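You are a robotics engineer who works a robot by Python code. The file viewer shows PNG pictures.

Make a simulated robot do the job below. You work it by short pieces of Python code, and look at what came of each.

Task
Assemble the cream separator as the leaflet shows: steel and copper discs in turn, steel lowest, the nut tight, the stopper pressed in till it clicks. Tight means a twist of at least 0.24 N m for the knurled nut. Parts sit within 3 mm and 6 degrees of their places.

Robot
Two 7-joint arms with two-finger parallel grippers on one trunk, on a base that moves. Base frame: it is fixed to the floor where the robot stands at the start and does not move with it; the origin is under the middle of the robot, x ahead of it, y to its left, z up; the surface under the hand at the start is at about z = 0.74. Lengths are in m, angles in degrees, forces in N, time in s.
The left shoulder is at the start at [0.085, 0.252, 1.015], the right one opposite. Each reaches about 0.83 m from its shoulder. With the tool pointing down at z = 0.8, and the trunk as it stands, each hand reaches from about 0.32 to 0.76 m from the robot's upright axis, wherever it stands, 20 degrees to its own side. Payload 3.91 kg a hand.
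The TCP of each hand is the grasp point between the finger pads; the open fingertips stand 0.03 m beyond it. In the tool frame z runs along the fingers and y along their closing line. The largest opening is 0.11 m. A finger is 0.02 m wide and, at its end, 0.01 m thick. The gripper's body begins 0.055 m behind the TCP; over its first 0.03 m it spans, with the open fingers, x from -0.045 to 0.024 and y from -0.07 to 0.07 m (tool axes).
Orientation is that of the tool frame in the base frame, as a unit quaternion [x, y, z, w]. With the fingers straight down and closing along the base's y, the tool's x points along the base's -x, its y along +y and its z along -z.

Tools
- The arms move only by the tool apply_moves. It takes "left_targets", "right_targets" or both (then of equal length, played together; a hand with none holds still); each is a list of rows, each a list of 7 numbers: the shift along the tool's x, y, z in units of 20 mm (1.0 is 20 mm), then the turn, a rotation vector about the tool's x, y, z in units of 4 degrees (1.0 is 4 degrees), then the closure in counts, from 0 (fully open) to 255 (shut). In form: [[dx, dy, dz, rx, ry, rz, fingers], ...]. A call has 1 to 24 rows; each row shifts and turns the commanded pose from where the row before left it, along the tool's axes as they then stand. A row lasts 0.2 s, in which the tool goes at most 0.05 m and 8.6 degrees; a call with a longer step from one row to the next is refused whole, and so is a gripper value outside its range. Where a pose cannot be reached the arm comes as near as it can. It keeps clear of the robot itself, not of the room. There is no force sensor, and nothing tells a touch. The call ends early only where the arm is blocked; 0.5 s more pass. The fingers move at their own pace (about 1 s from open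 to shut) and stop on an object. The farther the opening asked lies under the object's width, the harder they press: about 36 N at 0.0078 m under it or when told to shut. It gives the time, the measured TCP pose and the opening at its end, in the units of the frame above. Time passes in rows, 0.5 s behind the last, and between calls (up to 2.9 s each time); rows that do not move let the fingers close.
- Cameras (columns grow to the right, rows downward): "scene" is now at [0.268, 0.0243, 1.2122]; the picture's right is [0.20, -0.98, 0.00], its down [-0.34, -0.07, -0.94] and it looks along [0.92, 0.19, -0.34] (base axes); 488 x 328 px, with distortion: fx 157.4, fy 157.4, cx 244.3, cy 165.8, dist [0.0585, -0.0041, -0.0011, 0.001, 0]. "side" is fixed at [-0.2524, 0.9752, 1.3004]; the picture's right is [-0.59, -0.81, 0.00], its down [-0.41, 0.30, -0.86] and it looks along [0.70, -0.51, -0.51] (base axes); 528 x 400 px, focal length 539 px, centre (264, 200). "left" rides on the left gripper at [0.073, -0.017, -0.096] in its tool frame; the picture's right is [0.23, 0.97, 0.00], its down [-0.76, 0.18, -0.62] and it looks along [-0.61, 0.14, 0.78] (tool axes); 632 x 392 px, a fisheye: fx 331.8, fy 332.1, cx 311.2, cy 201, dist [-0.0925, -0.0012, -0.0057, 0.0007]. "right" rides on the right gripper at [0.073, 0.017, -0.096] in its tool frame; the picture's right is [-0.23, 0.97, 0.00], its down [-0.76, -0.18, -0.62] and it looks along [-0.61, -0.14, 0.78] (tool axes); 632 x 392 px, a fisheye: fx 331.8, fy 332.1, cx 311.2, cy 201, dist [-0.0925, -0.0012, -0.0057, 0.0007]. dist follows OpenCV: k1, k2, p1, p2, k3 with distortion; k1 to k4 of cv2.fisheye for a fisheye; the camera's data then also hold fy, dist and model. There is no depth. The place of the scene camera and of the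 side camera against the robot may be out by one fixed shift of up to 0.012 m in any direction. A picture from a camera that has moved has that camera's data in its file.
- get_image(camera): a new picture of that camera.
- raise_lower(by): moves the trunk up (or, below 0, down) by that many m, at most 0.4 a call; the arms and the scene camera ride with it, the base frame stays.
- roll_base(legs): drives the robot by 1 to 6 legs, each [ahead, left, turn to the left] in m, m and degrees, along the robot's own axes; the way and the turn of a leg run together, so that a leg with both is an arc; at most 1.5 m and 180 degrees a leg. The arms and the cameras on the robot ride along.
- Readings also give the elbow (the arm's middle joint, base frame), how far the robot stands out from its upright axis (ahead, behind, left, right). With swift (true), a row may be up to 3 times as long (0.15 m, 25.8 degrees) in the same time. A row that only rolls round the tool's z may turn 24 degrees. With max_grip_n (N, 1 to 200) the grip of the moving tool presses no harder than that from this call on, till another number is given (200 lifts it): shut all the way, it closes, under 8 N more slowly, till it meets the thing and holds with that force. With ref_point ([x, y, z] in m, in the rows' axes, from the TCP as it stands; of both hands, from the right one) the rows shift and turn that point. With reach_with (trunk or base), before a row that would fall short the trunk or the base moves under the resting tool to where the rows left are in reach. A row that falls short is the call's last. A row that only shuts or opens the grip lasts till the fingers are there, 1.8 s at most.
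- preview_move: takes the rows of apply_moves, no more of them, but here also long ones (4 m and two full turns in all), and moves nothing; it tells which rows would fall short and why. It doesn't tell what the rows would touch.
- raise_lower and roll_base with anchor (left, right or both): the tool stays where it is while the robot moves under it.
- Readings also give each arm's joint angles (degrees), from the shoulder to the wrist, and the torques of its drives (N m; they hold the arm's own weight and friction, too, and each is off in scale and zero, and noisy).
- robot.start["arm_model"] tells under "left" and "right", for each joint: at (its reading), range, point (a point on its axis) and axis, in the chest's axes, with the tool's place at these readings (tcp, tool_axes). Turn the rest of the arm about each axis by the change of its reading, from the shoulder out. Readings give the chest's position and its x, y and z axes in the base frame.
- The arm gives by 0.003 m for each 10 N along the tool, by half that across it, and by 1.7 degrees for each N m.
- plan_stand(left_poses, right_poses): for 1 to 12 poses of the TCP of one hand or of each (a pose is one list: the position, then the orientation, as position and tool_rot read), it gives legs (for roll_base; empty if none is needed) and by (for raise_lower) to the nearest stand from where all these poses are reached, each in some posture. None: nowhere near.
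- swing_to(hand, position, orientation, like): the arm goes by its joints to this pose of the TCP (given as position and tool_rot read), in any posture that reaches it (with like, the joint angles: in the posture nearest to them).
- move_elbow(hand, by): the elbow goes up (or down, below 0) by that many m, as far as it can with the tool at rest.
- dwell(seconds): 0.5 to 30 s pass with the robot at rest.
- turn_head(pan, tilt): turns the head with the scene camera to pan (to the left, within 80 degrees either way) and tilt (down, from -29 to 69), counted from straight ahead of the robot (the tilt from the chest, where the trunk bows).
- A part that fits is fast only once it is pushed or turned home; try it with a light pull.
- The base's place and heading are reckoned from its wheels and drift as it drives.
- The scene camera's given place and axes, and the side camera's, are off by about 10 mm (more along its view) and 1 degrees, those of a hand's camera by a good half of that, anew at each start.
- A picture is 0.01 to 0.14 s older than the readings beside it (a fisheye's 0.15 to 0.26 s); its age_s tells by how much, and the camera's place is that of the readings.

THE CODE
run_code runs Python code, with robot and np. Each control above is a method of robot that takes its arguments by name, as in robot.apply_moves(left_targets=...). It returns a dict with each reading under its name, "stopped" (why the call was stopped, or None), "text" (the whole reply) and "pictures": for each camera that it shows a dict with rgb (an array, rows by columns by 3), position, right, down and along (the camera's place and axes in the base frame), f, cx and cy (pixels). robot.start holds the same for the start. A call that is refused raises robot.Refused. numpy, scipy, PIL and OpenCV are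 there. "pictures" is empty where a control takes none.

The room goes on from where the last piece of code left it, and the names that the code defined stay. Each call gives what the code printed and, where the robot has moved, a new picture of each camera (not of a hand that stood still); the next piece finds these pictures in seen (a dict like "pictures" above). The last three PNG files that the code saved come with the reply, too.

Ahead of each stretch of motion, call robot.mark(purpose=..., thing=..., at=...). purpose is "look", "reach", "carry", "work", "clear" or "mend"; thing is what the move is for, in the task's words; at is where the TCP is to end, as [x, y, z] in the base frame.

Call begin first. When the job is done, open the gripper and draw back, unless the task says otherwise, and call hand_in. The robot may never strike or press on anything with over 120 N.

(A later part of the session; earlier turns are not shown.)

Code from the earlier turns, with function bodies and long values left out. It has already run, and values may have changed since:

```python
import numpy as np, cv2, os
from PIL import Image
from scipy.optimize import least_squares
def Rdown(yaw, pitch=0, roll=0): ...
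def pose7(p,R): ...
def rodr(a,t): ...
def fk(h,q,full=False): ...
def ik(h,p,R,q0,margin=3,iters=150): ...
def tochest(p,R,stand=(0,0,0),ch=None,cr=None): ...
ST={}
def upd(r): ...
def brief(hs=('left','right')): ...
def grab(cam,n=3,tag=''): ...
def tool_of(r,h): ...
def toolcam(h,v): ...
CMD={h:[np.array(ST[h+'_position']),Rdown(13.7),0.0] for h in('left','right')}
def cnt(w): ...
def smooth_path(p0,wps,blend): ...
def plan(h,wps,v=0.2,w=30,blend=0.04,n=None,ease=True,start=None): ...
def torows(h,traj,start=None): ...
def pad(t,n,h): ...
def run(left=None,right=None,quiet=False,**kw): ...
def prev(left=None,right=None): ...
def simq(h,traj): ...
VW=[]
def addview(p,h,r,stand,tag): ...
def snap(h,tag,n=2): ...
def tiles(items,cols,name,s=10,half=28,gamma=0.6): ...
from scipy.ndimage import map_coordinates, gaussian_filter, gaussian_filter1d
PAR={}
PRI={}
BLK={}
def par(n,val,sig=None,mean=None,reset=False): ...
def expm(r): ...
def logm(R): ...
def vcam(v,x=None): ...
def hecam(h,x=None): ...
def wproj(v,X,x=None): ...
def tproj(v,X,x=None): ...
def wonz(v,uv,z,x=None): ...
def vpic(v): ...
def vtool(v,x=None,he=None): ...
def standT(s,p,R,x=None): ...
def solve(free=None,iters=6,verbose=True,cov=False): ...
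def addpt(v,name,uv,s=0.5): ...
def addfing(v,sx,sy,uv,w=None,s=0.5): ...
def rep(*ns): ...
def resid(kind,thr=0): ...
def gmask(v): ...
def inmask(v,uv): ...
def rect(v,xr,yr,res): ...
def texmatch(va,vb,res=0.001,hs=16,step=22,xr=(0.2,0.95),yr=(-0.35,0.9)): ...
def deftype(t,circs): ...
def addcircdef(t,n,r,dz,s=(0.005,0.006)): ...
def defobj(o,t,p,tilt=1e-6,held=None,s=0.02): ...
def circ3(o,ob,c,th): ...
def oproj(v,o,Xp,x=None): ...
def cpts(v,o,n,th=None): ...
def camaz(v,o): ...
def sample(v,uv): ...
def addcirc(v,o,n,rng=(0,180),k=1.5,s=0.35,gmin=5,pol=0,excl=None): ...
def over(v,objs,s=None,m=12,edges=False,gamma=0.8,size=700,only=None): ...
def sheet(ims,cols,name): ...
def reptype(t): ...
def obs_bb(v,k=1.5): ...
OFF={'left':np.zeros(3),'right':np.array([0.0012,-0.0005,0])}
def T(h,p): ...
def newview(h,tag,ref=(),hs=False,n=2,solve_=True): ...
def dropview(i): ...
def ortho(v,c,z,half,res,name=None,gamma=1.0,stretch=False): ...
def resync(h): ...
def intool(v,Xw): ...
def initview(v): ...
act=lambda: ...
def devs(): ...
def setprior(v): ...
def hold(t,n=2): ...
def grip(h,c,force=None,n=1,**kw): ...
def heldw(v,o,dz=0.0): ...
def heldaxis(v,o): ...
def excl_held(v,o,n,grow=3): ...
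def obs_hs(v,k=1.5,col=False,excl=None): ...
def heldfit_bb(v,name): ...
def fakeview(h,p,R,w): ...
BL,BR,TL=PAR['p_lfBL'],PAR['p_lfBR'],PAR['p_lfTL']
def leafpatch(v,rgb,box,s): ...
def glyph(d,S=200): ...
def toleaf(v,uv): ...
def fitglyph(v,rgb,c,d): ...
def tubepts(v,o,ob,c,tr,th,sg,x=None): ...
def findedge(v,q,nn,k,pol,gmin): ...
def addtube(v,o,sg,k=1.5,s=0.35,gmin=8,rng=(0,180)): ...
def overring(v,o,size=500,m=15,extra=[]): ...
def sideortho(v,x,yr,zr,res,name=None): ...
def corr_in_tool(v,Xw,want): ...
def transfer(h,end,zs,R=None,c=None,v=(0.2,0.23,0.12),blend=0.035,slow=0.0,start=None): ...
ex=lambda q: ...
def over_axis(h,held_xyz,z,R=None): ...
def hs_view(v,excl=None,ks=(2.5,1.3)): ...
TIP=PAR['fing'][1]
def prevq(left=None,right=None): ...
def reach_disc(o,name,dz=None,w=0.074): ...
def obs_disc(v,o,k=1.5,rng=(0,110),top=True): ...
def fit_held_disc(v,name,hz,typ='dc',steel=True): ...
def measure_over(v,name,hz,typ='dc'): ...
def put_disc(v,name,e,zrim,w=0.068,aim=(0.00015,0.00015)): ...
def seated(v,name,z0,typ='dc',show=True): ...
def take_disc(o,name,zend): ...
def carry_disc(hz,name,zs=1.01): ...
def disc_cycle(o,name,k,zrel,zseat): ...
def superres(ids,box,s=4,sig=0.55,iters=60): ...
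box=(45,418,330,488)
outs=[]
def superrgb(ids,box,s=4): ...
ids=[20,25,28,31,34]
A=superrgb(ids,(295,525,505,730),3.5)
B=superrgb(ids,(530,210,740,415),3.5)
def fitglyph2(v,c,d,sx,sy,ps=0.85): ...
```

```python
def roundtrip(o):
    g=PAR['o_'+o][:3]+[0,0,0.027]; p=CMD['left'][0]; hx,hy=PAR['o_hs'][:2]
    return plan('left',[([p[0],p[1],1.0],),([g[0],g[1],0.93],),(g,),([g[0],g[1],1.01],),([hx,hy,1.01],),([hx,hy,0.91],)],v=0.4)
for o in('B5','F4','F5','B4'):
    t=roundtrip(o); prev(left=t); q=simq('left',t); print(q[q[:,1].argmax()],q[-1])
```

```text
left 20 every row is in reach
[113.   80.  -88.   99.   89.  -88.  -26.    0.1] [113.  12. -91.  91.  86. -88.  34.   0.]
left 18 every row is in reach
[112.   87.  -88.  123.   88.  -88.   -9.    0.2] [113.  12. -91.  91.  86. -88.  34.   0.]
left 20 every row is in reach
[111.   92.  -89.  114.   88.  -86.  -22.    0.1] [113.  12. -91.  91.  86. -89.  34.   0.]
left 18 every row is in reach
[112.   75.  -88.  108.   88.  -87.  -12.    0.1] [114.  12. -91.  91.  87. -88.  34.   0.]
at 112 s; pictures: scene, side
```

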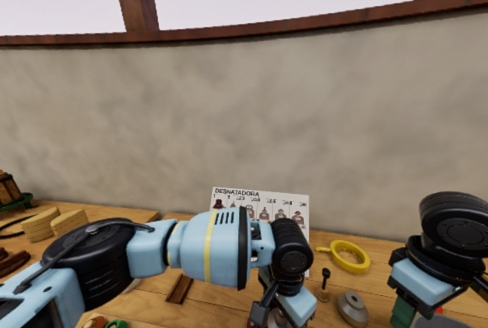

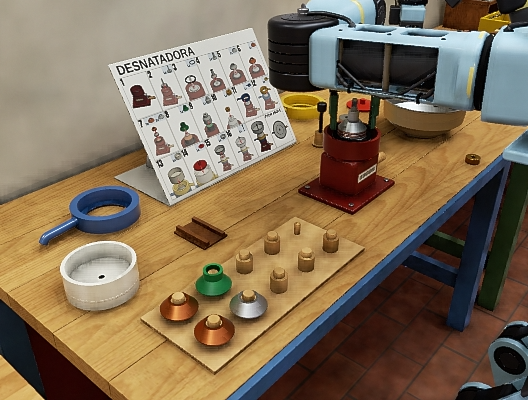

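```python
disc_cycle('B5','third copper disc',6,0.888,0.8865)
```

```text
left cmd [0.3166 0.731  0.7875] read-cmd mm [-0.9  2.   0. ] rot [-0.14 -0.08 -0.03] w 0.0763 
    q [99.8, 75.2, -95.4, 92.6, 84.3, -67.9, -26.5] tau [11.93, 4.93, 7.85, 0.88, 0.1, -0.11, -0.05]
t 116.6 rows 22 chest [0.0416, 0.1481, 1.1414]
view 39 GB5
matches [2, 2, 0] tool [0.3154 0.732  0.7872] true-cmd mm [-1.2  1.  -0.3] rot [-0.1  -0.13 -0.13]
[[49, 29], [34], [77], [25]] tool [0.3163 0.732  0.787 ] true-cmd [-0.3321  0.9521 -0.4687] part in tool [-1.4333 -0.3959 27.2443]
corrected
width 0.0574
view 40 CB5
matches [73, 123, 140] tool [0.4676 0.249  0.9818] true-cmd mm [0.4 0.9 0.8] rot [-0.04 -0.09 -0.14]
[47, 39, 45] held [-0.0092 -0.0526 27.0702] tilt deg [0.2266 0.0058]
[32, 78] true-cmd [0.2767 0.907  0.7848] hole-hs [ 0.1133  1.0028 96.397 ] rim z 0.9547582710569705
read-cmd [ 0.9768  1.5004 -0.0853] None
view 41 Ph6
matches [103, 104, 102] tool [0.4678 0.2481 0.9144] true-cmd mm [ 0.5  0.9 -0.2] rot [-0.09 -0.16 -0.12]
[39, 75] true-cmd [ 0.4585  0.9244 -0.2527]
[52, 42, 10] seat xy [1.2374 0.1381] rim z 0.886 tilt [-0.7808 -1.4982]
at 126 s; pictures: scene, side, a.png
```

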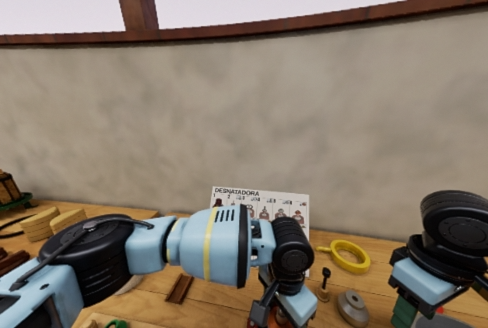

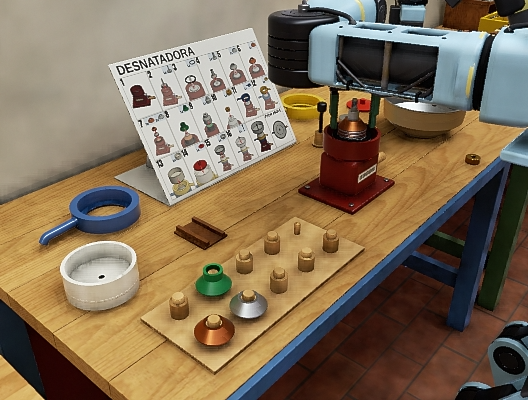

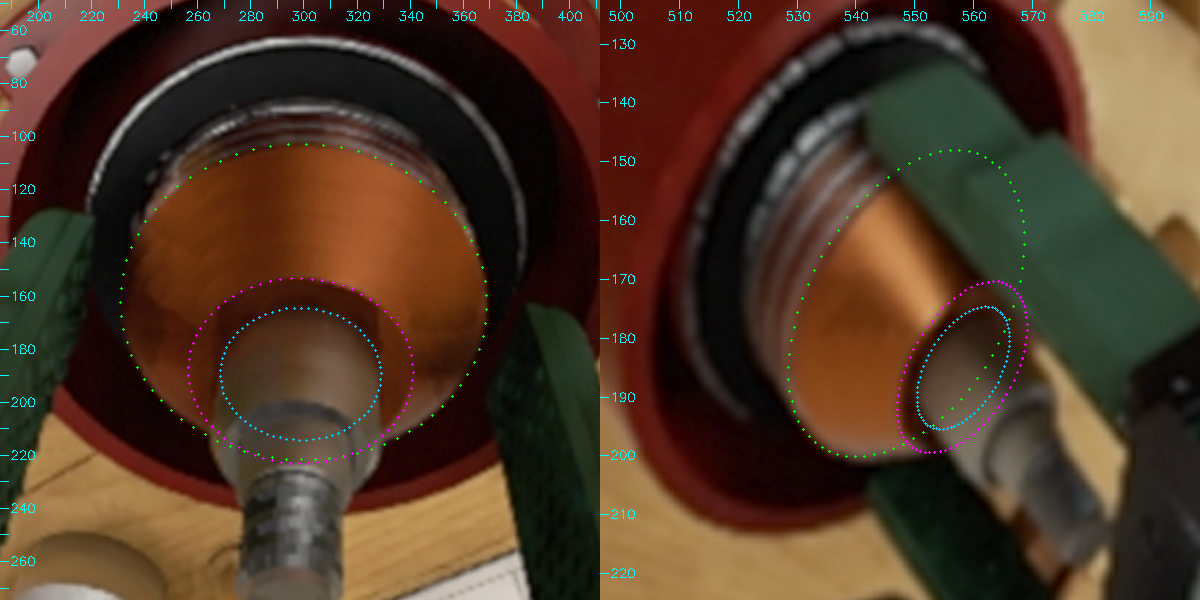

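```python
OFFH=np.array([0.0002,0.0002,-0.0001]); OFF['left']=np.array([0.0002,0.0001,0])
disc_cycle('F4','fourth steel disc',7,0.8908,0.889)
```

```text
left cmd [0.2616 0.6423 0.7875] read-cmd mm [0.4 2.4 0.8] rot [-0.19  0.17  0.08] w 0.0754 
    q [98.8, 81.6, -98.8, 115.6, 75.3, -67.2, -7.8] tau [8.46, 3.37, 7.38, 1.49, 0.0, 0.02, -0.02]
t 130.9 rows 21 chest [0.0418, 0.1485, 1.1424]
view 42 GF4
matches [0, 0, 0] tool [0.261  0.6437 0.7879] true-cmd mm [-0.6  1.4  0.4] rot [-0.15  0.12  0.05]
[[87, 43], [66], [28]] tool [0.261  0.6434 0.7878] true-cmd [-0.5784  1.0709  0.3142] part in tool [-1.179  -0.2867 27.7197]
corrected
width 0.0577
view 43 CF4
matches [73, 121, 139] tool [0.4672 0.2483 0.9807] true-cmd mm [-0.   0.5 -0.2] rot [-0.09  0.12  0.05]
[47, 43, 57] held [ 0.4933 -0.0264 27.4831] tilt deg [ 0.0988 -0.2795]
[31, 77] true-cmd [-0.1331  0.4833 -0.2581] hole-hs [-0.8402  0.564  94.8415] rim z 0.9532028326741377
read-cmd [-0.6767  1.3616 -0.5408] None
view 44 Ph7
matches [103, 103, 98] tool [0.4679 0.2485 0.9188] true-cmd mm [-0.4  1.2 -0.2] rot [-0.15  0.02  0.04]
[40, 74] true-cmd [-0.4251  1.2652 -0.1905]
[52, 45, 6] seat xy [0.1468 0.6741] rim z 0.8889 tilt [-0.5788 -1.2404]
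at 140 s; pictures: scene, left, side, a.png
```

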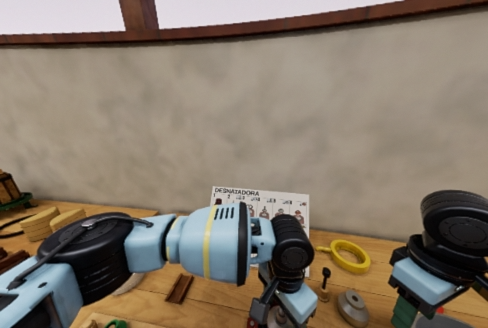

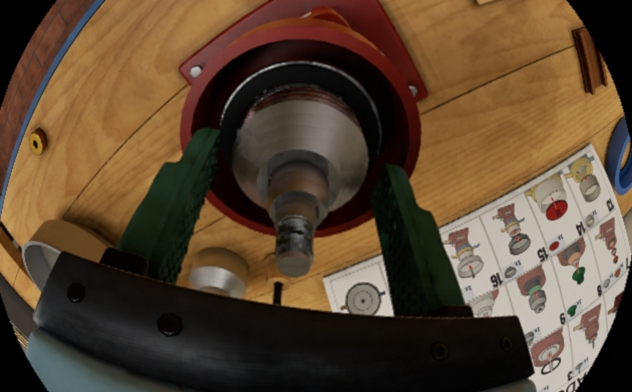

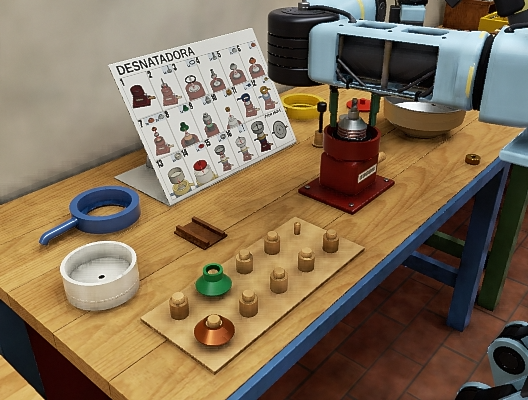

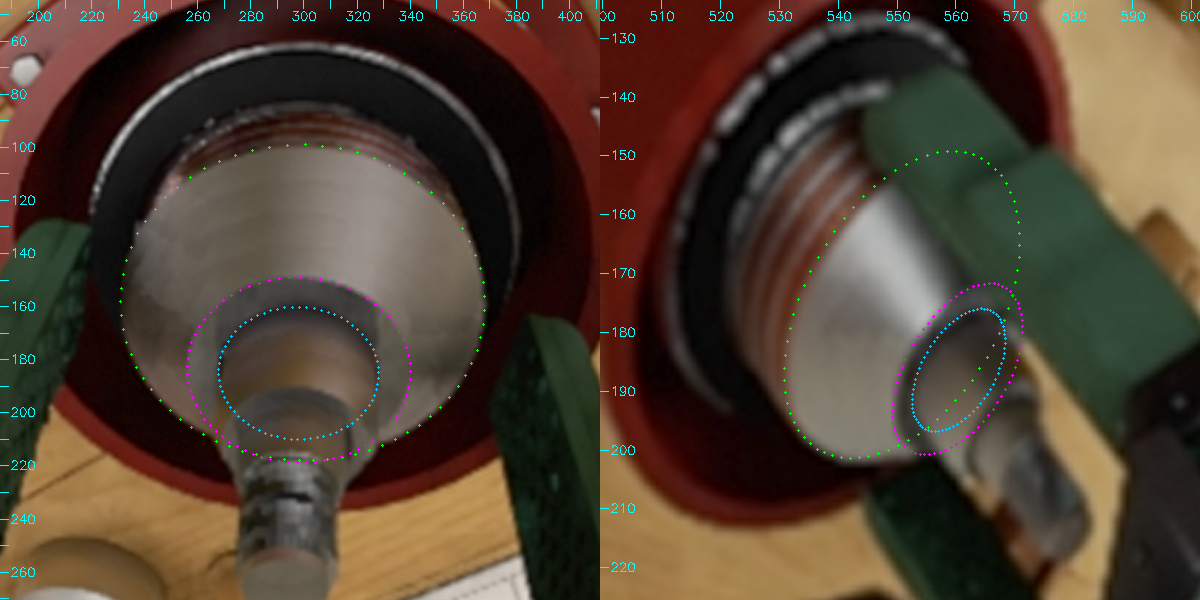

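```python
OFF['left']=np.array([-0.0005,0.001,0]); OFFH=np.array([0.0,0.0005,-0.0001]); AIM=(0.0003,-0.0001)
disc_cycle('F5','fourth copper disc',8,0.8936,0.892)
```

```text
left cmd [0.2449 0.7118 0.7874] read-cmd mm [-0.7  0.7 -0.5] rot [0.   0.   0.08] w 0.0743 
    q [93.4, 86.4, -93.0, 107.1, 80.1, -65.0, -22.1] tau [8.57, 6.28, 7.58, 1.21, 0.01, -0.06, -0.02]
t 144.4 rows 22 chest [0.0414, 0.1483, 1.1425]
view 45 GF5
matches [0, 0, 0] tool [0.2441 0.713  0.7881] true-cmd mm [-0.9  1.2  0.6] rot [-0.01 -0.05  0.02]
[[87], [21]] tool [0.2437 0.7129 0.7873] true-cmd [-1.2548  1.0501 -0.1277] part in tool [-0.582   0.2986 27.3115]
width 0.0576
view 46 CF5
matches [72, 121, 140] tool [0.4667 0.2483 0.9809] true-cmd mm [-0.2  0.5 -0.5] rot [ 0.02 -0.07 -0.02]
[48, 39, 49] held [-0.5197 -0.0267 27.5157] tilt deg [ 0.2359 -0.1589]
[33, 77] true-cmd [-0.2644  0.4571 -0.5234] hole-hs [-0.3186  0.049  95.0117] rim z 0.953373002252564
read-cmd [-0.6583  1.8433 -0.1385] None
view 47 Ph8
matches [104, 105, 100] tool [0.4671 0.2485 0.9221] true-cmd mm [-0.5  0.8  0. ] rot [-0.02 -0.15 -0.  ]
[37, 74] true-cmd [-0.518   0.8158  0.0247]
[54, 44, 11] seat xy [0.5668 0.0524] rim z 0.8905 tilt [ 0.1049 -0.6732]
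at 153 s; pictures: scene, left, side, a.png
```

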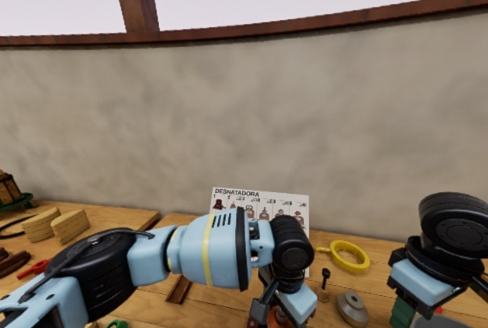

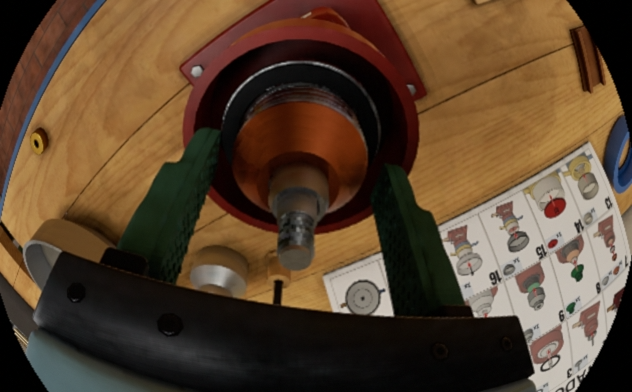

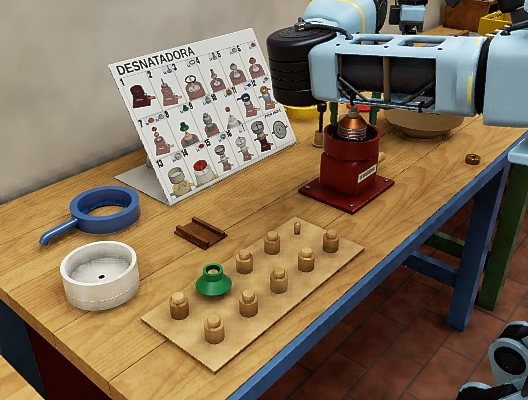

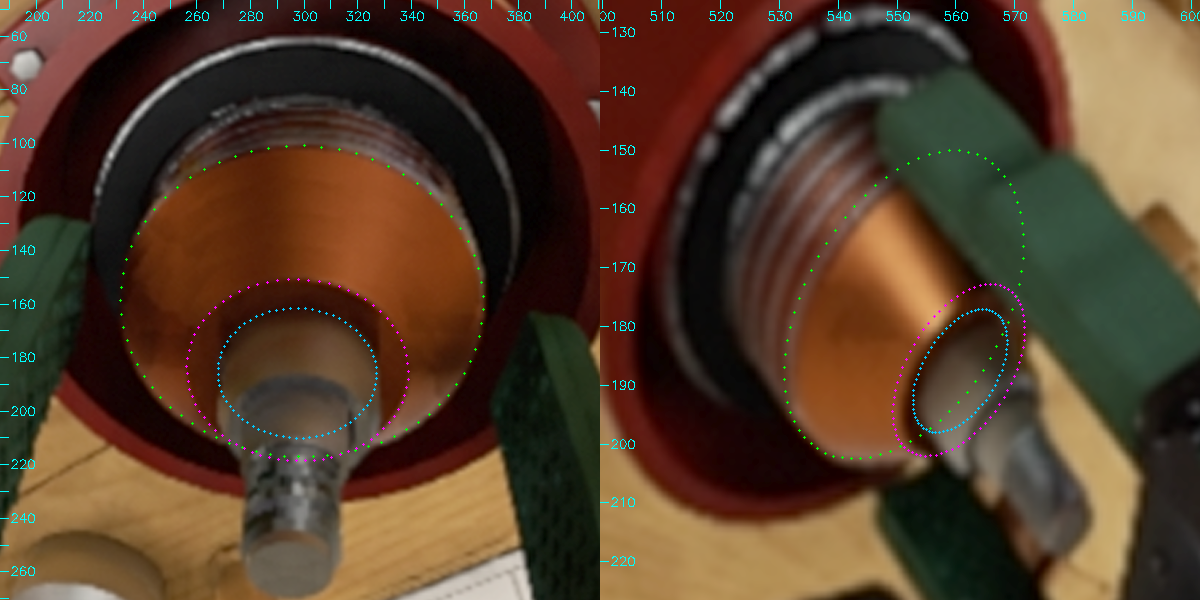

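```python
deftype('gr',dict(ro=(0.0292,0),to=(0.0155,0.028),ti=(0.0115,0.028),nb=(0.0155,0.0168)))
for k in [k for k in BLK if k[0]=='ci' and k[2]=='B4' and k[1]<20]: del BLK[k]
fr=['o_B4']+[n for n in PAR if n[:5]=='c_gr_']
for k in(3,2,1.3):
    print([[addcirc(VW[i],'B4','ro',(0,110),k,pol=(1,-0.3,0)),addcirc(VW[i],'B4','ti',(0,180),k,pol=(0,1,0)),addcirc(VW[i],'B4','to',(0,180),k,gmin=2.5),addcirc(VW[i],'B4','nb',(0,70),k,pol=(0,1,0),gmin=2)] for i in(36,39,42,33)]); solve(free=fr,verbose=False)
rep(*fr); sheet([over(VW[i],['B4'],size=500,m=8) for i in(36,39,42)],3,'a.png')
```

```text
[[68, 53, 61, 23], [27, 0, 6, 8], [28, 0, 11, 13], [35, 27, 48, 19]]
[[68, 55, 84, 24], [27, 0, 5, 8], [28, 0, 10, 14], [34, 28, 47, 19]]
[[64, 55, 84, 22], [25, 0, 5, 7], [27, 0, 10, 14], [32, 28, 48, 20]]
o_B4 [334.7  660.35 759.78   0.    -0.  ] +- [0.03 0.03 0.06 0.   0.  ]
c_gr_ro [29.09 -0.  ] +- [0.03 0.  ]
c_gr_to [15.93 29.23] +- [0.03 0.07]
c_gr_ti [11.47 29.35] +- [0.04 0.09]
c_gr_nb [15.81 16.04] +- [0.07 0.11]
at 153 s; pictures: a.png
```

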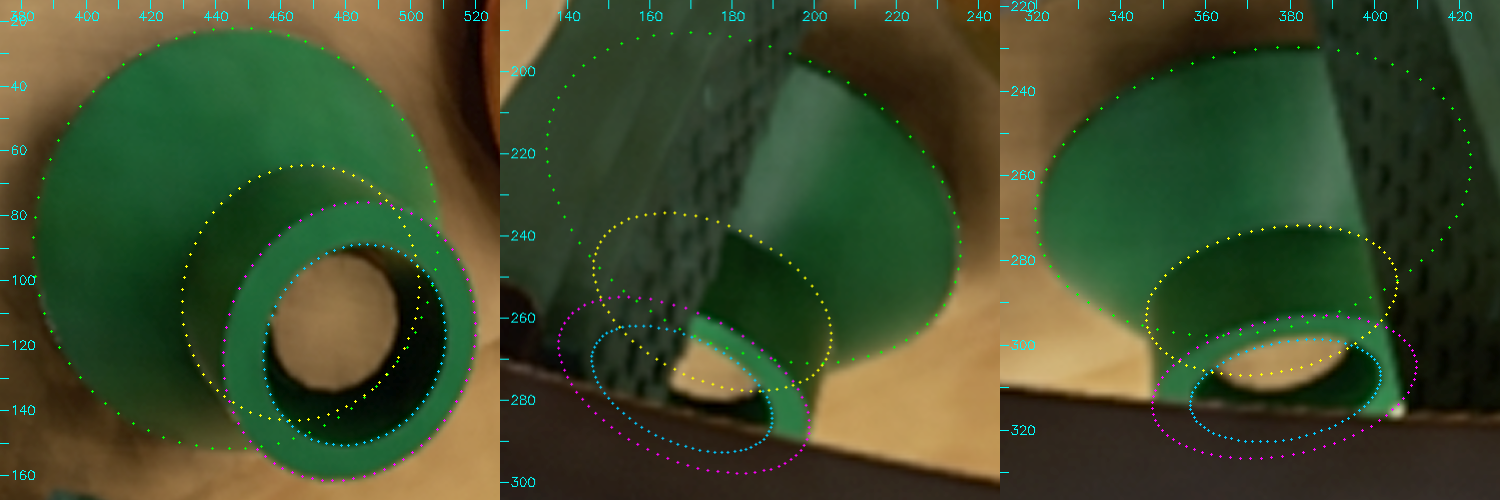

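```python
def obs_disc(v,o,k=1.5,rng=(0,110),top=True):
    if o=='B4': return [addcirc(v,o,'ro',(0,100),k,pol=(1,-0.3,0)),addcirc(v,o,'ti',(0,180),k,pol=(0,1,0)),addcirc(v,o,'to',(0,180),k,gmin=2.5)]
    return [addcirc(v,o,'ro',rng,k,gmin=3)]
vg=reach_disc('B4','green top disc',dz=0.019+TIP,w=0.06); hz=intool(vg,PAR['o_B4'][:3])
if np.abs(hz-[0,0,0.019+TIP]).max()>0.002: raise RuntimeError('off')
robot.mark(purpose='carry',thing='green top disc',at=[0.4677,0.248,0.944])
r=grip('left',255,12)
if not 0.029<ST['left_grip_width']<0.034: raise RuntimeError('grip')
v=carry_disc(hz,'B4',zs=1.03)
defobj('hg','gr',[hz[0],0,hz[2]],tilt=0.01,held='left',s=0.003); PRI['o_hg'][1][2]=0.0005
for k in(3,2,1.3): m=[addcirc(v,'hg','ro',(0,90),k,gmin=3),addcirc(v,'hg','ti',(0,180),k,pol=(0,1,0)),addcirc(v,'hg','to',(0,180),k,gmin=2.5)]; solve(free=['o_hg'],verbose=False)
print(m,hs_view(v,excl_held(v,'hg','ro',4))); rep('o_hg'); e=heldw(v,'hg',0.016)-PAR['o_hs'][:3]; print(e*1000,heldw(v,'hg'))
sheet([over(v,['hg','hs'],size=700,m=15,only=('ro','ri','ti','to'))],1,'a.png')
```

```text
left cmd [0.3352 0.6593 0.8091] read-cmd mm [-0.7  2.2 -0.6] rot [-0.14 -0.08 -0.18] w 0.0609 
    q [93.6, 72.1, -84.5, 102.5, 79.2, -75.1, -13.8] tau [11.91, 5.24, 8.13, 1.35, 0.07, -0.08, -0.04]
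t 157.6 rows 20 chest [0.0414, 0.1478, 1.1418]
view 48 GB4
matches [2, 4, 2] tool [0.3338 0.6611 0.8091] true-cmd mm [-1.4  1.8 -0. ] rot [-0.17  0.02 -0.17]
[[65, 52, 75]] tool [0.3344 0.6611 0.8086] true-cmd [-0.7988  1.7032 -0.5499] part in tool [-0.6005 -0.3414 48.7944]
left cmd [0.3352 0.6593 0.8091] read-cmd mm [-0.7  2.2 -0.6] rot [-0.14 -0.08 -0.18] w 0.0303 
    q [93.6, 72.1, -84.5, 102.5, 79.2, -75.1, -13.8] tau [12.1, 4.97, 8.02, 1.33, 0.06, -0.07, -0.04]
t 160.0 rows 1 chest [0.0414, 0.1478, 1.1418]
view 49 CB4
matches [80, 153, 136] tool [0.4666 0.2487 1.0033] true-cmd mm [-0.4  0.9  0.4] rot [-0.05 -0.06 -0.17]
[55, 33, 48] [32, 79]
o_hg [-0.58  0.03 48.68 -2.69  1.32] +- [0.09 0.07 0.14 3.09 2.83]
[-0.3289  0.3394 96.2329] [0.4671 0.2484 0.9546]
at 164 s; pictures: scene, left, side, a.png
```

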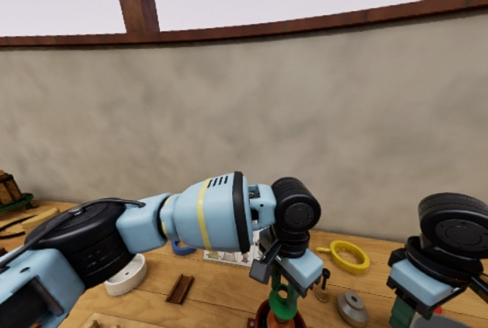

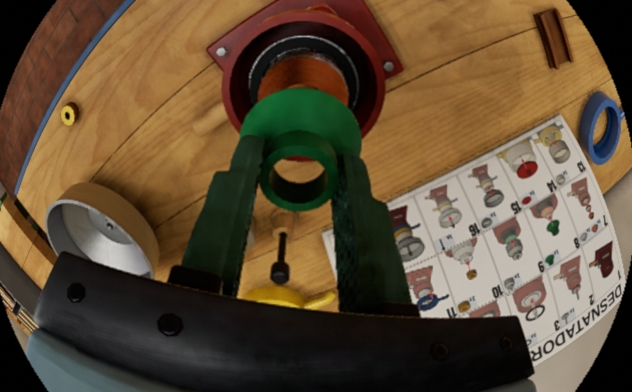

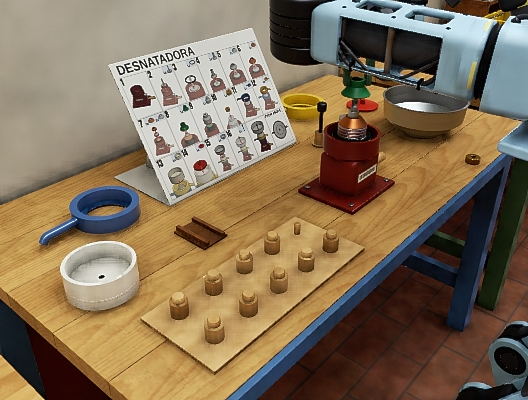

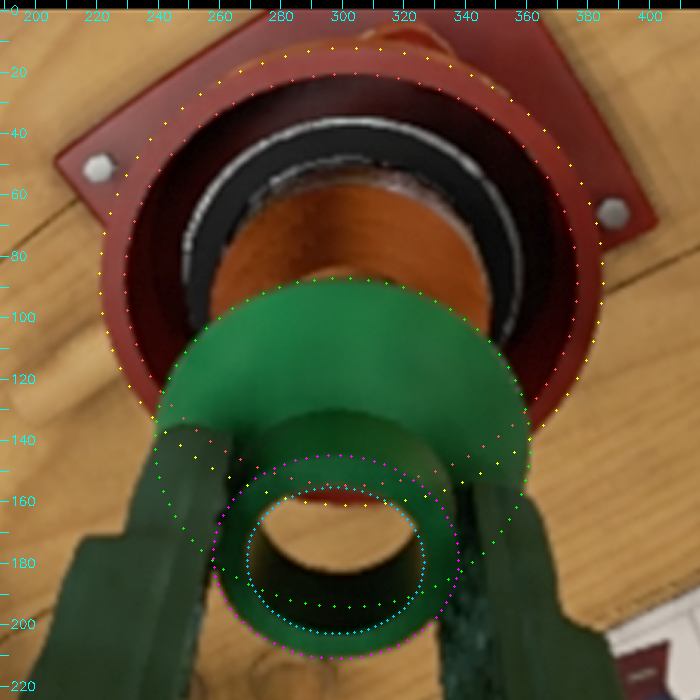

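```python
vp=put_disc(v,'hg',e,0.8935,w=0.06,aim=(0.0002,0.0)); seated(vp,'sg',0.8935,typ='gr')
rep('p_hood','p_nut','p_stopper')
deftype('hd',dict(to=(0.0215,0),ti=(0.0065,0),nb=(0.0215,-0.012),sh=(0.0345,-0.03),bo=(0.0345,-0.06))); defobj('hd','hd',PAR['p_hood'],s=0.005)
sheet([over(VW[i],['hd'],size=375,m=8) for i in(1,4,5,11,12,15,17,18)],4,'b.png')
```

```text
read-cmd [-0.1529  0.8241 -0.1003] None
view 50 Phg
matches [109, 104, 116] tool [0.4671 0.2486 0.9424] true-cmd mm [-0.4  1.1  0.2] rot [-0.11 -0.04 -0.18]
[35, 76] true-cmd [-0.4575  1.0728  0.1968]
[51, 42, 14] seat xy [0.0881 0.2015] rim z 0.895 tilt [-0.4386 -0.7281]
p_hood [664.33  67.86 801.16] +- [1.43 0.59 1.41]
p_nut [393.3  -86.99 753.93] +- [0.83 1.03 1.45]
p_stopper [677.14 144.87 850.06] +- [1.54 0.86 1.42]
at 167 s; pictures: scene, left, side, a.png, b.png
```

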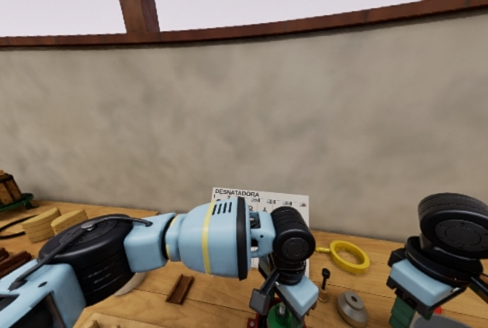

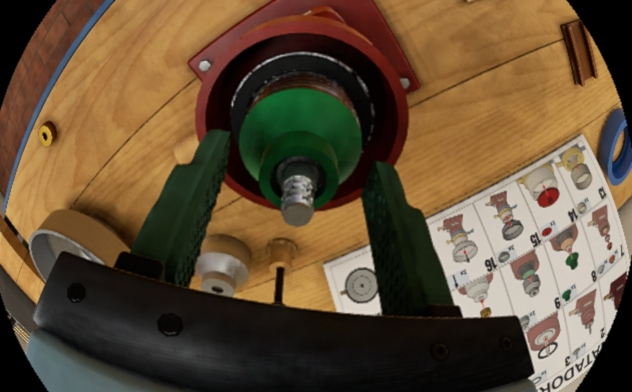

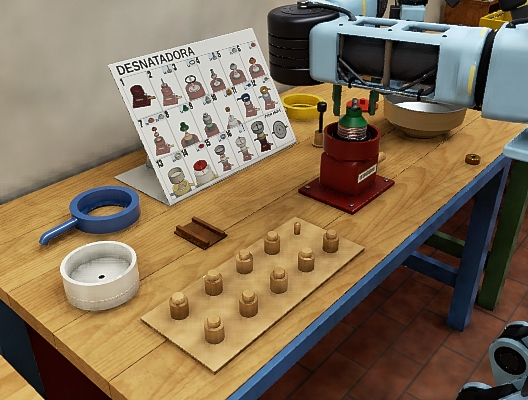

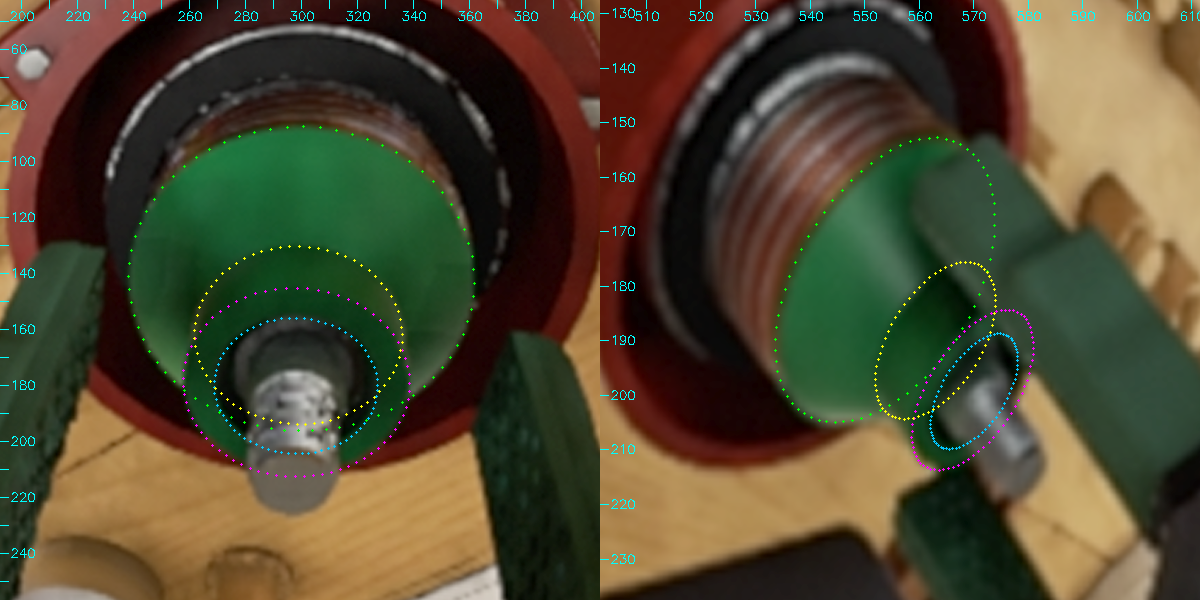

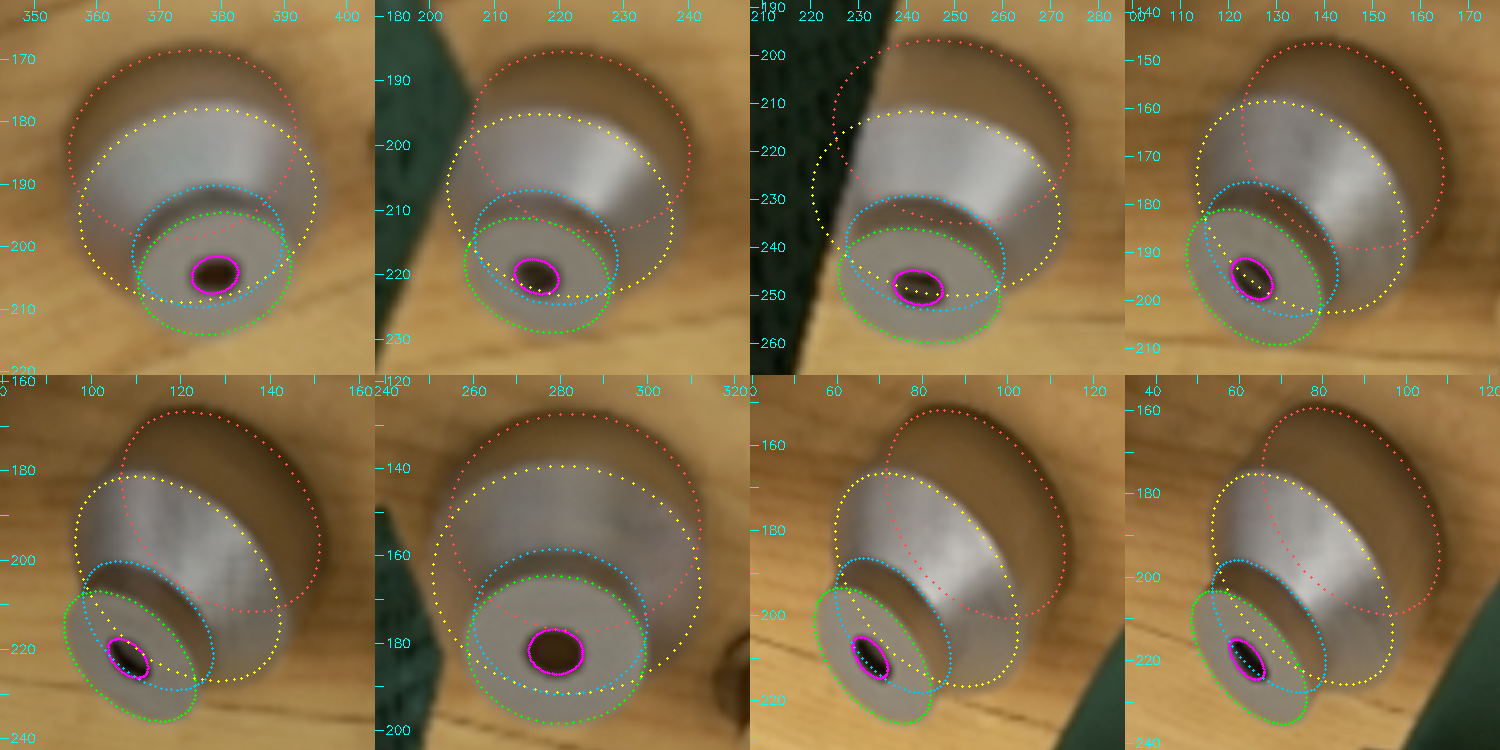

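```python
fr=['o_hd']+[n for n in PAR if n[:5]=='c_hd_']
def obs_hd(v,o,k): return [addcirc(v,o,'to',(0,180),k,pol=(0,-0.3,-1),gmin=3),addcirc(v,o,'ti',(0,180),k,pol=1),addcirc(v,o,'sh',(0,75),k,pol=(0,-0.5,-1),gmin=3),addcirc(v,o,'nb',(0,60),k,pol=1,gmin=3)]
for k in(1.5,1.2):
    [obs_hd(VW[i],'hd',k) for i in(1,4,5,11,12,15,17,18)]; solve(free=fr,verbose=False)
deftype('nt',dict(to=(0.0165,0),ti=(0.0055,0),bo=(0.0165,-0.014))); defobj('nt','nt',PAR['p_nut'],s=0.005)
def obs_nt(v,o,k): return [addcirc(v,o,'to',(100,180),k,pol=(-1,-1,0.3),gmin=3),addcirc(v,o,'to',(0,180),k,pol=(-1,-1,0.3),gmin=3),addcirc(v,o,'ti',(0,180),k,pol=1)]
fr2=['o_nt']+[n for n in PAR if n[:5]=='c_nt_']
for k in(2,1.2):
    [obs_nt(VW[i],'nt',k) for i in(1,4,9,10,20,22,50)]; solve(free=fr2,verbose=False)
rep(*fr,*fr2); sheet([over(VW[i],['nt'],size=375,m=8) for i in(1,4,9,10,20,22,50,2)],4,'a.png')
for p,yw in(([0.432,0.475,1.02],-18),([0.432,0.475,1.03],-31.4),([0.45,0.47,1.04],-31.4),([0.47,0.49,1.04],-31.4)):
    f=fakeview('left',p,Rdown(yw),0.06); q=wproj(f,np.array([[0.4676,0.248,z] for z in(0.875,0.93,0.96)])); print(p,yw,q.ravel().round(),inmask(f,q))
PAR.pop('v999')
```

```text
o_hd [665.41  68.03 800.37  -0.    -0.  ] +- [0.1  0.05 0.13 0.   0.  ]
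c_hd_to [21.99 -0.  ] +- [0.07 0.  ]
c_hd_ti [ 6.78 -0.13] +- [0.05 0.12]
c_hd_nb [ 22.06 -11.61] +- [0.19 0.25]
c_hd_sh [ 36.81 -29.1 ] +- [0.13 0.2 ]
c_hd_bo [ 34.5 -60. ] +- [4.99 5.99]
o_nt [394.2  -88.05 751.95  -0.    -0.  ] +- [0.07 0.16 0.2  0.   0.  ]
c_nt_to [15.85 -0.  ] +- [0.07 0.  ]
c_nt_ti [5.79 1.02] +- [0.07 0.15]
c_nt_bo [ 16.5 -14. ] +- [4.99 5.99]
[0.432, 0.475, 1.02] -18 [ 86. 158.  60. 191.  45. 212.] [ True  True  True]
[0.432, 0.475, 1.03] -31.4 [116. 192.  95. 226.  83. 247.] [ True  True False]
[0.45, 0.47, 1.04] -31.4 [114. 172.  92. 204.  79. 225.] [ True  True  True]
[0.47, 0.49, 1.04] -31.4 [ 95. 164.  71. 194.  58. 213.] [ True  True  True]
at 167 s; pictures: a.png
```

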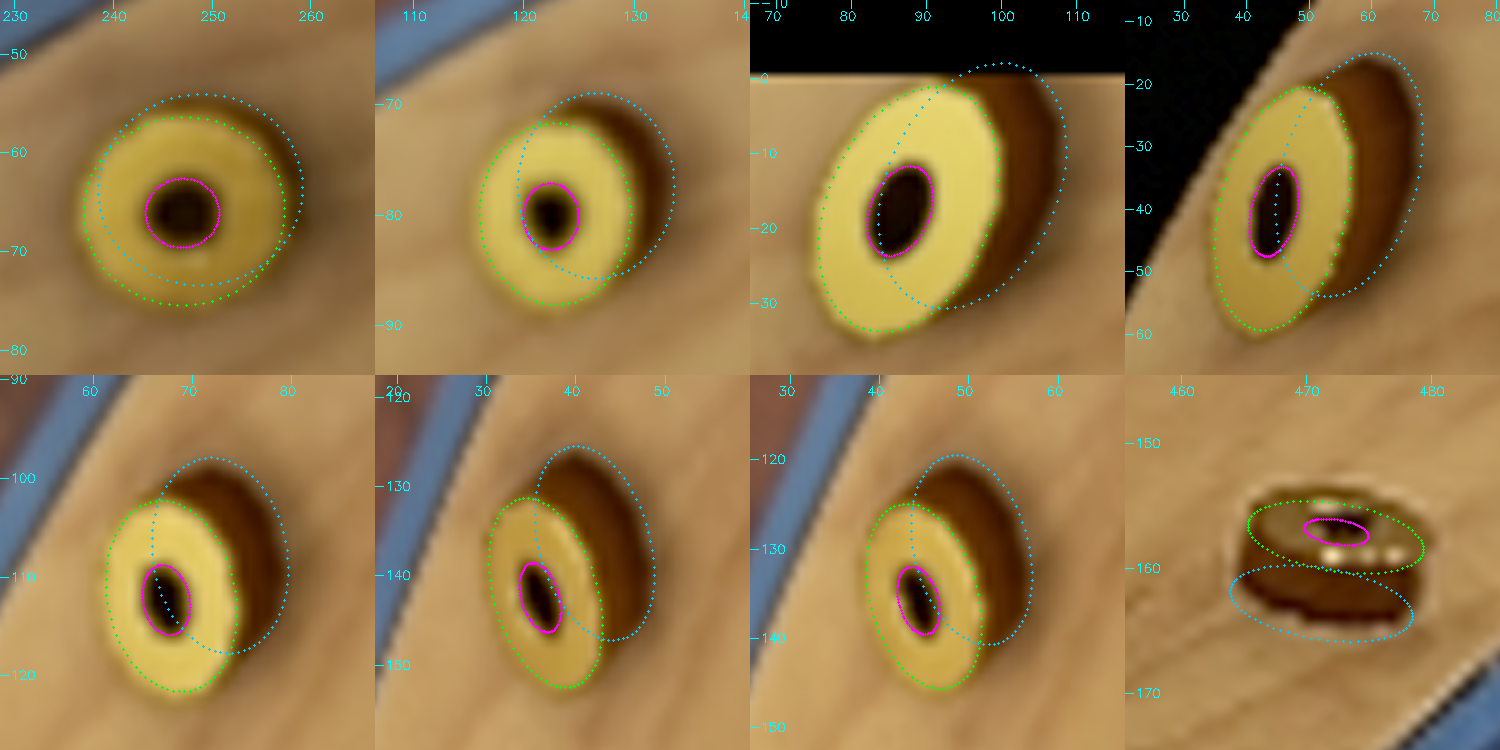

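```python
addcircdef('hd','bo',0.0368,-0.06)
OFF['right']=np.array([-0.0005,0.0012,0.0])
g=PAR['o_hd'][:3]+[0,0,TIP-0.0098]; p=CMD['left'][0]
robot.mark(purpose='reach',thing='bowl hood',at=list(map(float,g)))
tl=plan('left',[([p[0],p[1],1.02],),([0.45,0.47,1.04],)],v=[0.15,0.2],blend=0.03)
tr=hold(plan('right',[(T('right',[g[0],g[1],0.95]),Rdown(45),cnt(0.075)),(T('right',g+[0,0,0.04]),),(T('right',g),)],v=[0.18,0.15,0.07],blend=[0.04,0.005]))
prevq(left=tl,right=tr)
t2=transfer('right',[0.4676,0.248,1.033],1.05,start=tr[-1]); prev(right=tr+t2)
r=run(left=tl,right=tr)
vl=newview('left','Lpark',(0,20,49),hs=True)
vg=newview('right','Ghd',(1,5,11,15))
for k in(3,2,1.3): m=obs_hd(vg,'hd',k); solve(free=['v%d'%vg['id']],verbose=False)
solve(free=['v%d'%vg['id']]+fr,verbose=False); print(m,(vtool(vg)[0]-vg['cmd'])*1000,intool(vg,PAR['o_hd'][:3])*1000); rep(*fr)
sheet([over(vg,['hd'],size=750,m=30),over(vl,['sg','bbs'],size=750,m=20)],2,'a.png')
```

```text
right 24 right hand would fall short: row 21, 22, 23, 24 (row 21: the arm would meet the other arm; short by 0.011 m and 0.0 degrees; the last pose is in reach with the trunk moved by -0.15 m; with reach_with the robot looks for a place from which the rows are in reach)
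left cmd [0.45 0.47 1.04] read-cmd mm [-0.5  0.4  1.1] rot [-0.11  0.03 -0.18] w 0.0593 
    q [121.9, 41.8, -80.0, 97.7, 95.5, -102.6, 11.6] tau [18.11, -1.33, 8.24, 0.0, 0.04, -0.02, 0.0]
right cmd [0.6659 0.0668 0.8209] read-cmd mm [-1.5  0.9 -1. ] rot [ 0.21  0.09 -0.08] w 0.0753 
    q [104.4, 26.4, -89.0, 60.7, 82.4, -80.4, 3.6] tau [20.38, 0.21, 7.77, 1.06, 0.01, 0.08, -0.13]
t 169.6 rows 13 chest [0.0413, 0.1476, 1.142]
view 51 Lpark
matches [119, 77, 79, [38, 59]] tool [0.4495 0.4706 1.041 ] true-cmd mm [-0.5  0.6  1. ] rot [-0.11 -0.03 -0.17]
view 52 Ghd
matches [5, 4, 26, 20] tool [0.6639 0.068  0.8213] true-cmd mm [-2.   1.2  0.4] rot [ 0.09  0.12 -0.09]
[100, 8, 30, 28] [-1.9201  1.1679  0.4518] [-1.0327 -1.0192 20.8935]
o_hd [665.38  68.03 800.47   0.    -0.  ] +- [0.09 0.05 0.1  0.   0.  ]
c_hd_to [22.01 -0.  ] +- [0.04 0.  ]
c_hd_ti [ 6.9 -0.3] +- [0.05 0.1 ]
c_hd_nb [ 22.05 -11.7 ] +- [0.09 0.16]
c_hd_sh [ 36.74 -29.25] +- [0.08 0.14]
c_hd_bo [ 36.8 -60. ] +- [4.99 5.99]
at 170 s; pictures: scene, right, left, side, a.png
```

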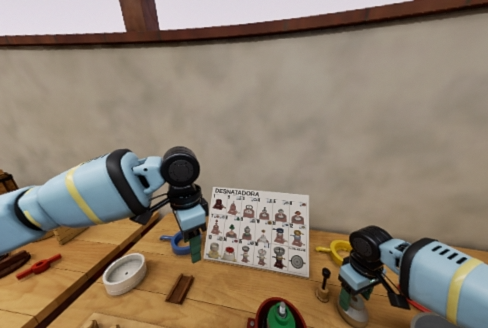

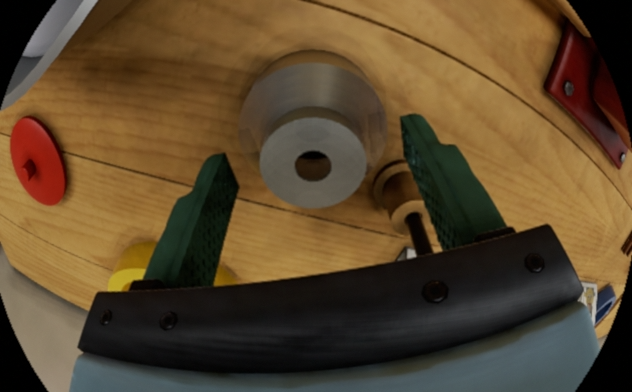

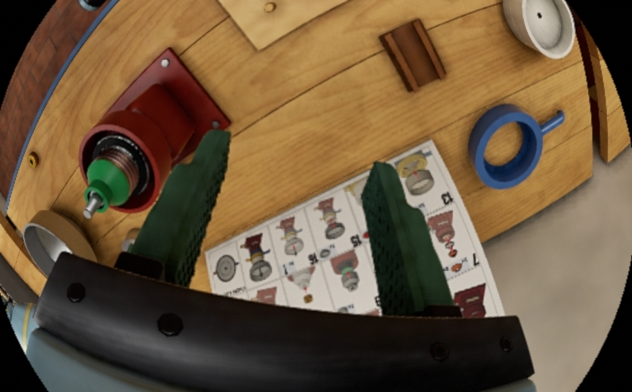

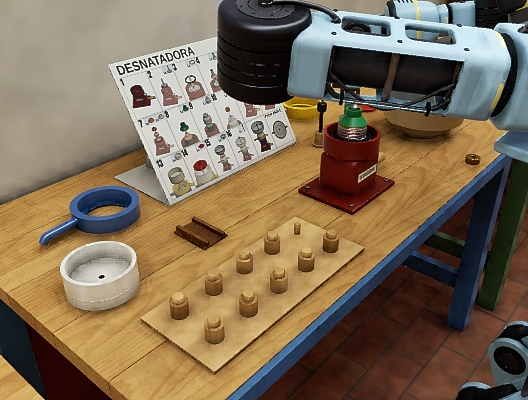

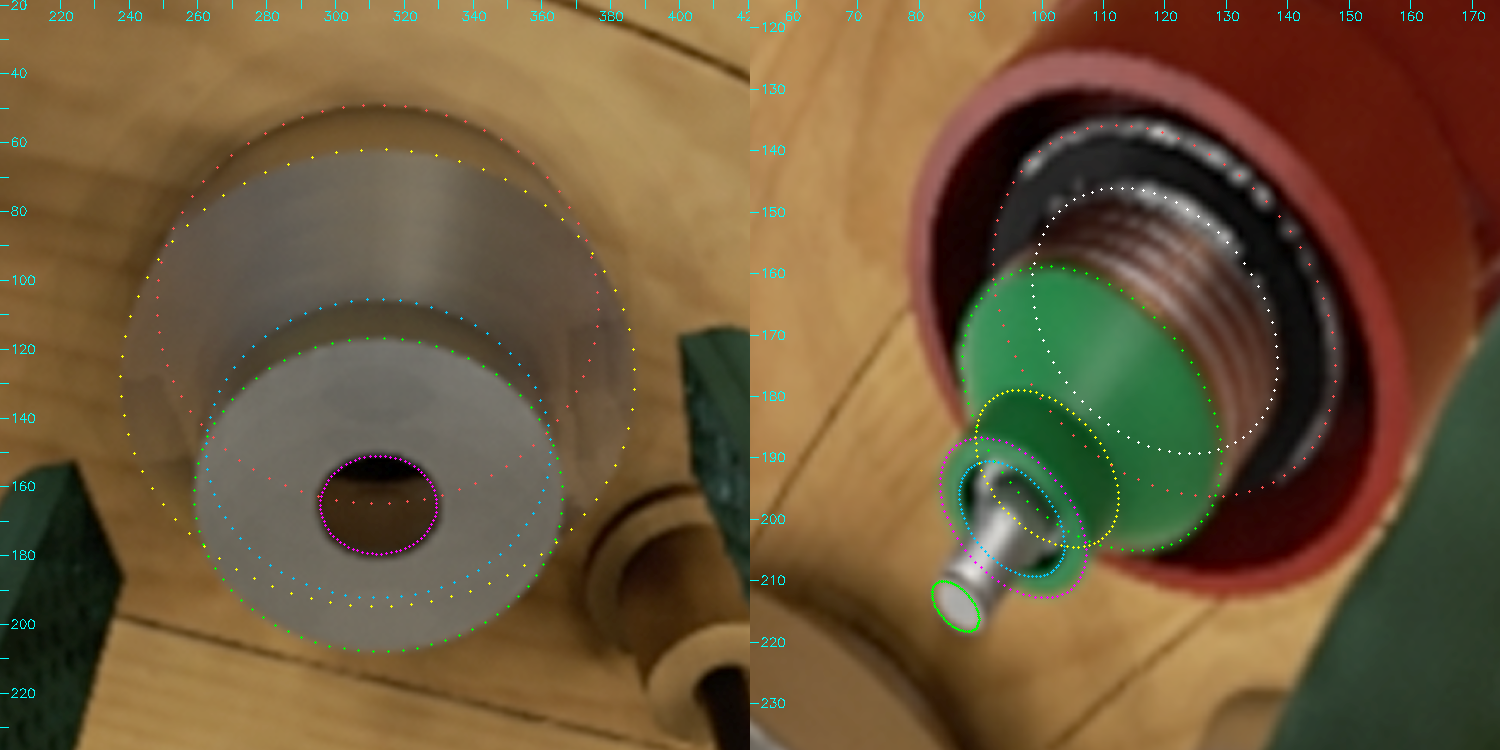

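```python
def close_on(h,vg,Xw,want,force):
    d=intool(vg,Xw)-np.asarray(want); p=CMD[h][0]; t=[]; hz=intool(vg,Xw)
    if np.abs(d).max()>0.004: raise RuntimeError('off %s'%d)
    if np.abs(d).max()>0.001: p=p+vtool(vg)[1]@d; t=[(p,CMD[h][1],CMD[h][2])]*2; hz=np.array(want,float)
    run(**{h:t+[(p,CMD[h][1],255.)]},max_grip_n=force); return hz
robot.mark(purpose='carry',thing='bowl hood',at=[0.4677,0.248,0.95])
hz=close_on('right',vg,PAR['o_hd'][:3],[0,0,0.0209],22)
if not 0.041<ST['right_grip_width']<0.046: raise RuntimeError('grip')
t=hold(transfer('right',T('right',over_axis('right',[0,0],0.953+0.060+0.0209)),1.05,v=(0.2,0.2,0.06),blend=0.04)); prevq(right=t); r=run(right=t)
v=newview('right','Chd',(4,11,15,20))
defobj('hh','hd',hz,tilt=0.01,held='right',s=0.003); PRI['o_hh'][1][2]=0.0006
for k in(3,2,1.3): m=[addcirc(v,'hh','to',(0,180),k,gmin=3),addcirc(v,'hh','ti',(0,180),k,pol=1),addcirc(v,'hh','sh',(0,100),k,gmin=3)]; solve(free=['o_hh'],verbose=False)
print(m,hs_view(v,excl_held(v,'hh','bo',4))); rep('o_hh'); print('top',(heldw(v,'hh')-PAR['o_hs'][:3])*1000,'bottom',(heldw(v,'hh',-0.06)-PAR['o_hs'][:3])*1000)
sheet([over(v,['hh','hs'],size=800,m=15,only=('ro','ri','ti','to','sh','bo'))],1,'a.png')
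```

```text
right cmd [0.6674 0.0668 0.8209] read-cmd mm [-1.5  0.9 -0.1] rot [ 0.21  0.09 -0.08] w 0.0436 
    q [104.4, 26.2, -88.8, 60.3, 82.4, -80.5, 3.3] tau [20.55, 1.07, 7.44, 1.5, 0.0, 0.07, -0.06]
t 171.5 rows 3 chest [0.0413, 0.1476, 1.142]
right cmd [0.4679 0.2468 1.0339] read-cmd mm [-1.2  2.3 -0.5] rot [ 0.21  0.09 -0.08] w 0.0434 
    q [123.9, 12.2, -82.8, 89.6, 96.7, -98.5, 47.1] tau [17.86, 0.79, 9.11, -0.48, 0.04, 0.1, -0.1]
t 175.3 rows 17 chest [0.0425, 0.1485, 1.1423]
view 53 Chd
matches [44, 85, 45, 11] tool [0.4666 0.2495 1.0344] true-cmd mm [-1.4  2.7  0.5] rot [ 0.11  0.07 -0.05]
[69, 15, 57] [22, 65]
o_hh [-0.34 -0.33 20.79 -7.78  4.76] +- [0.09 0.06 0.16 2.72 3.02]
top [ -0.3938   1.6978 139.2926] bottom [-1.0121  1.9199 79.2962]
at 175 s; pictures: scene, right, side, a.png
```

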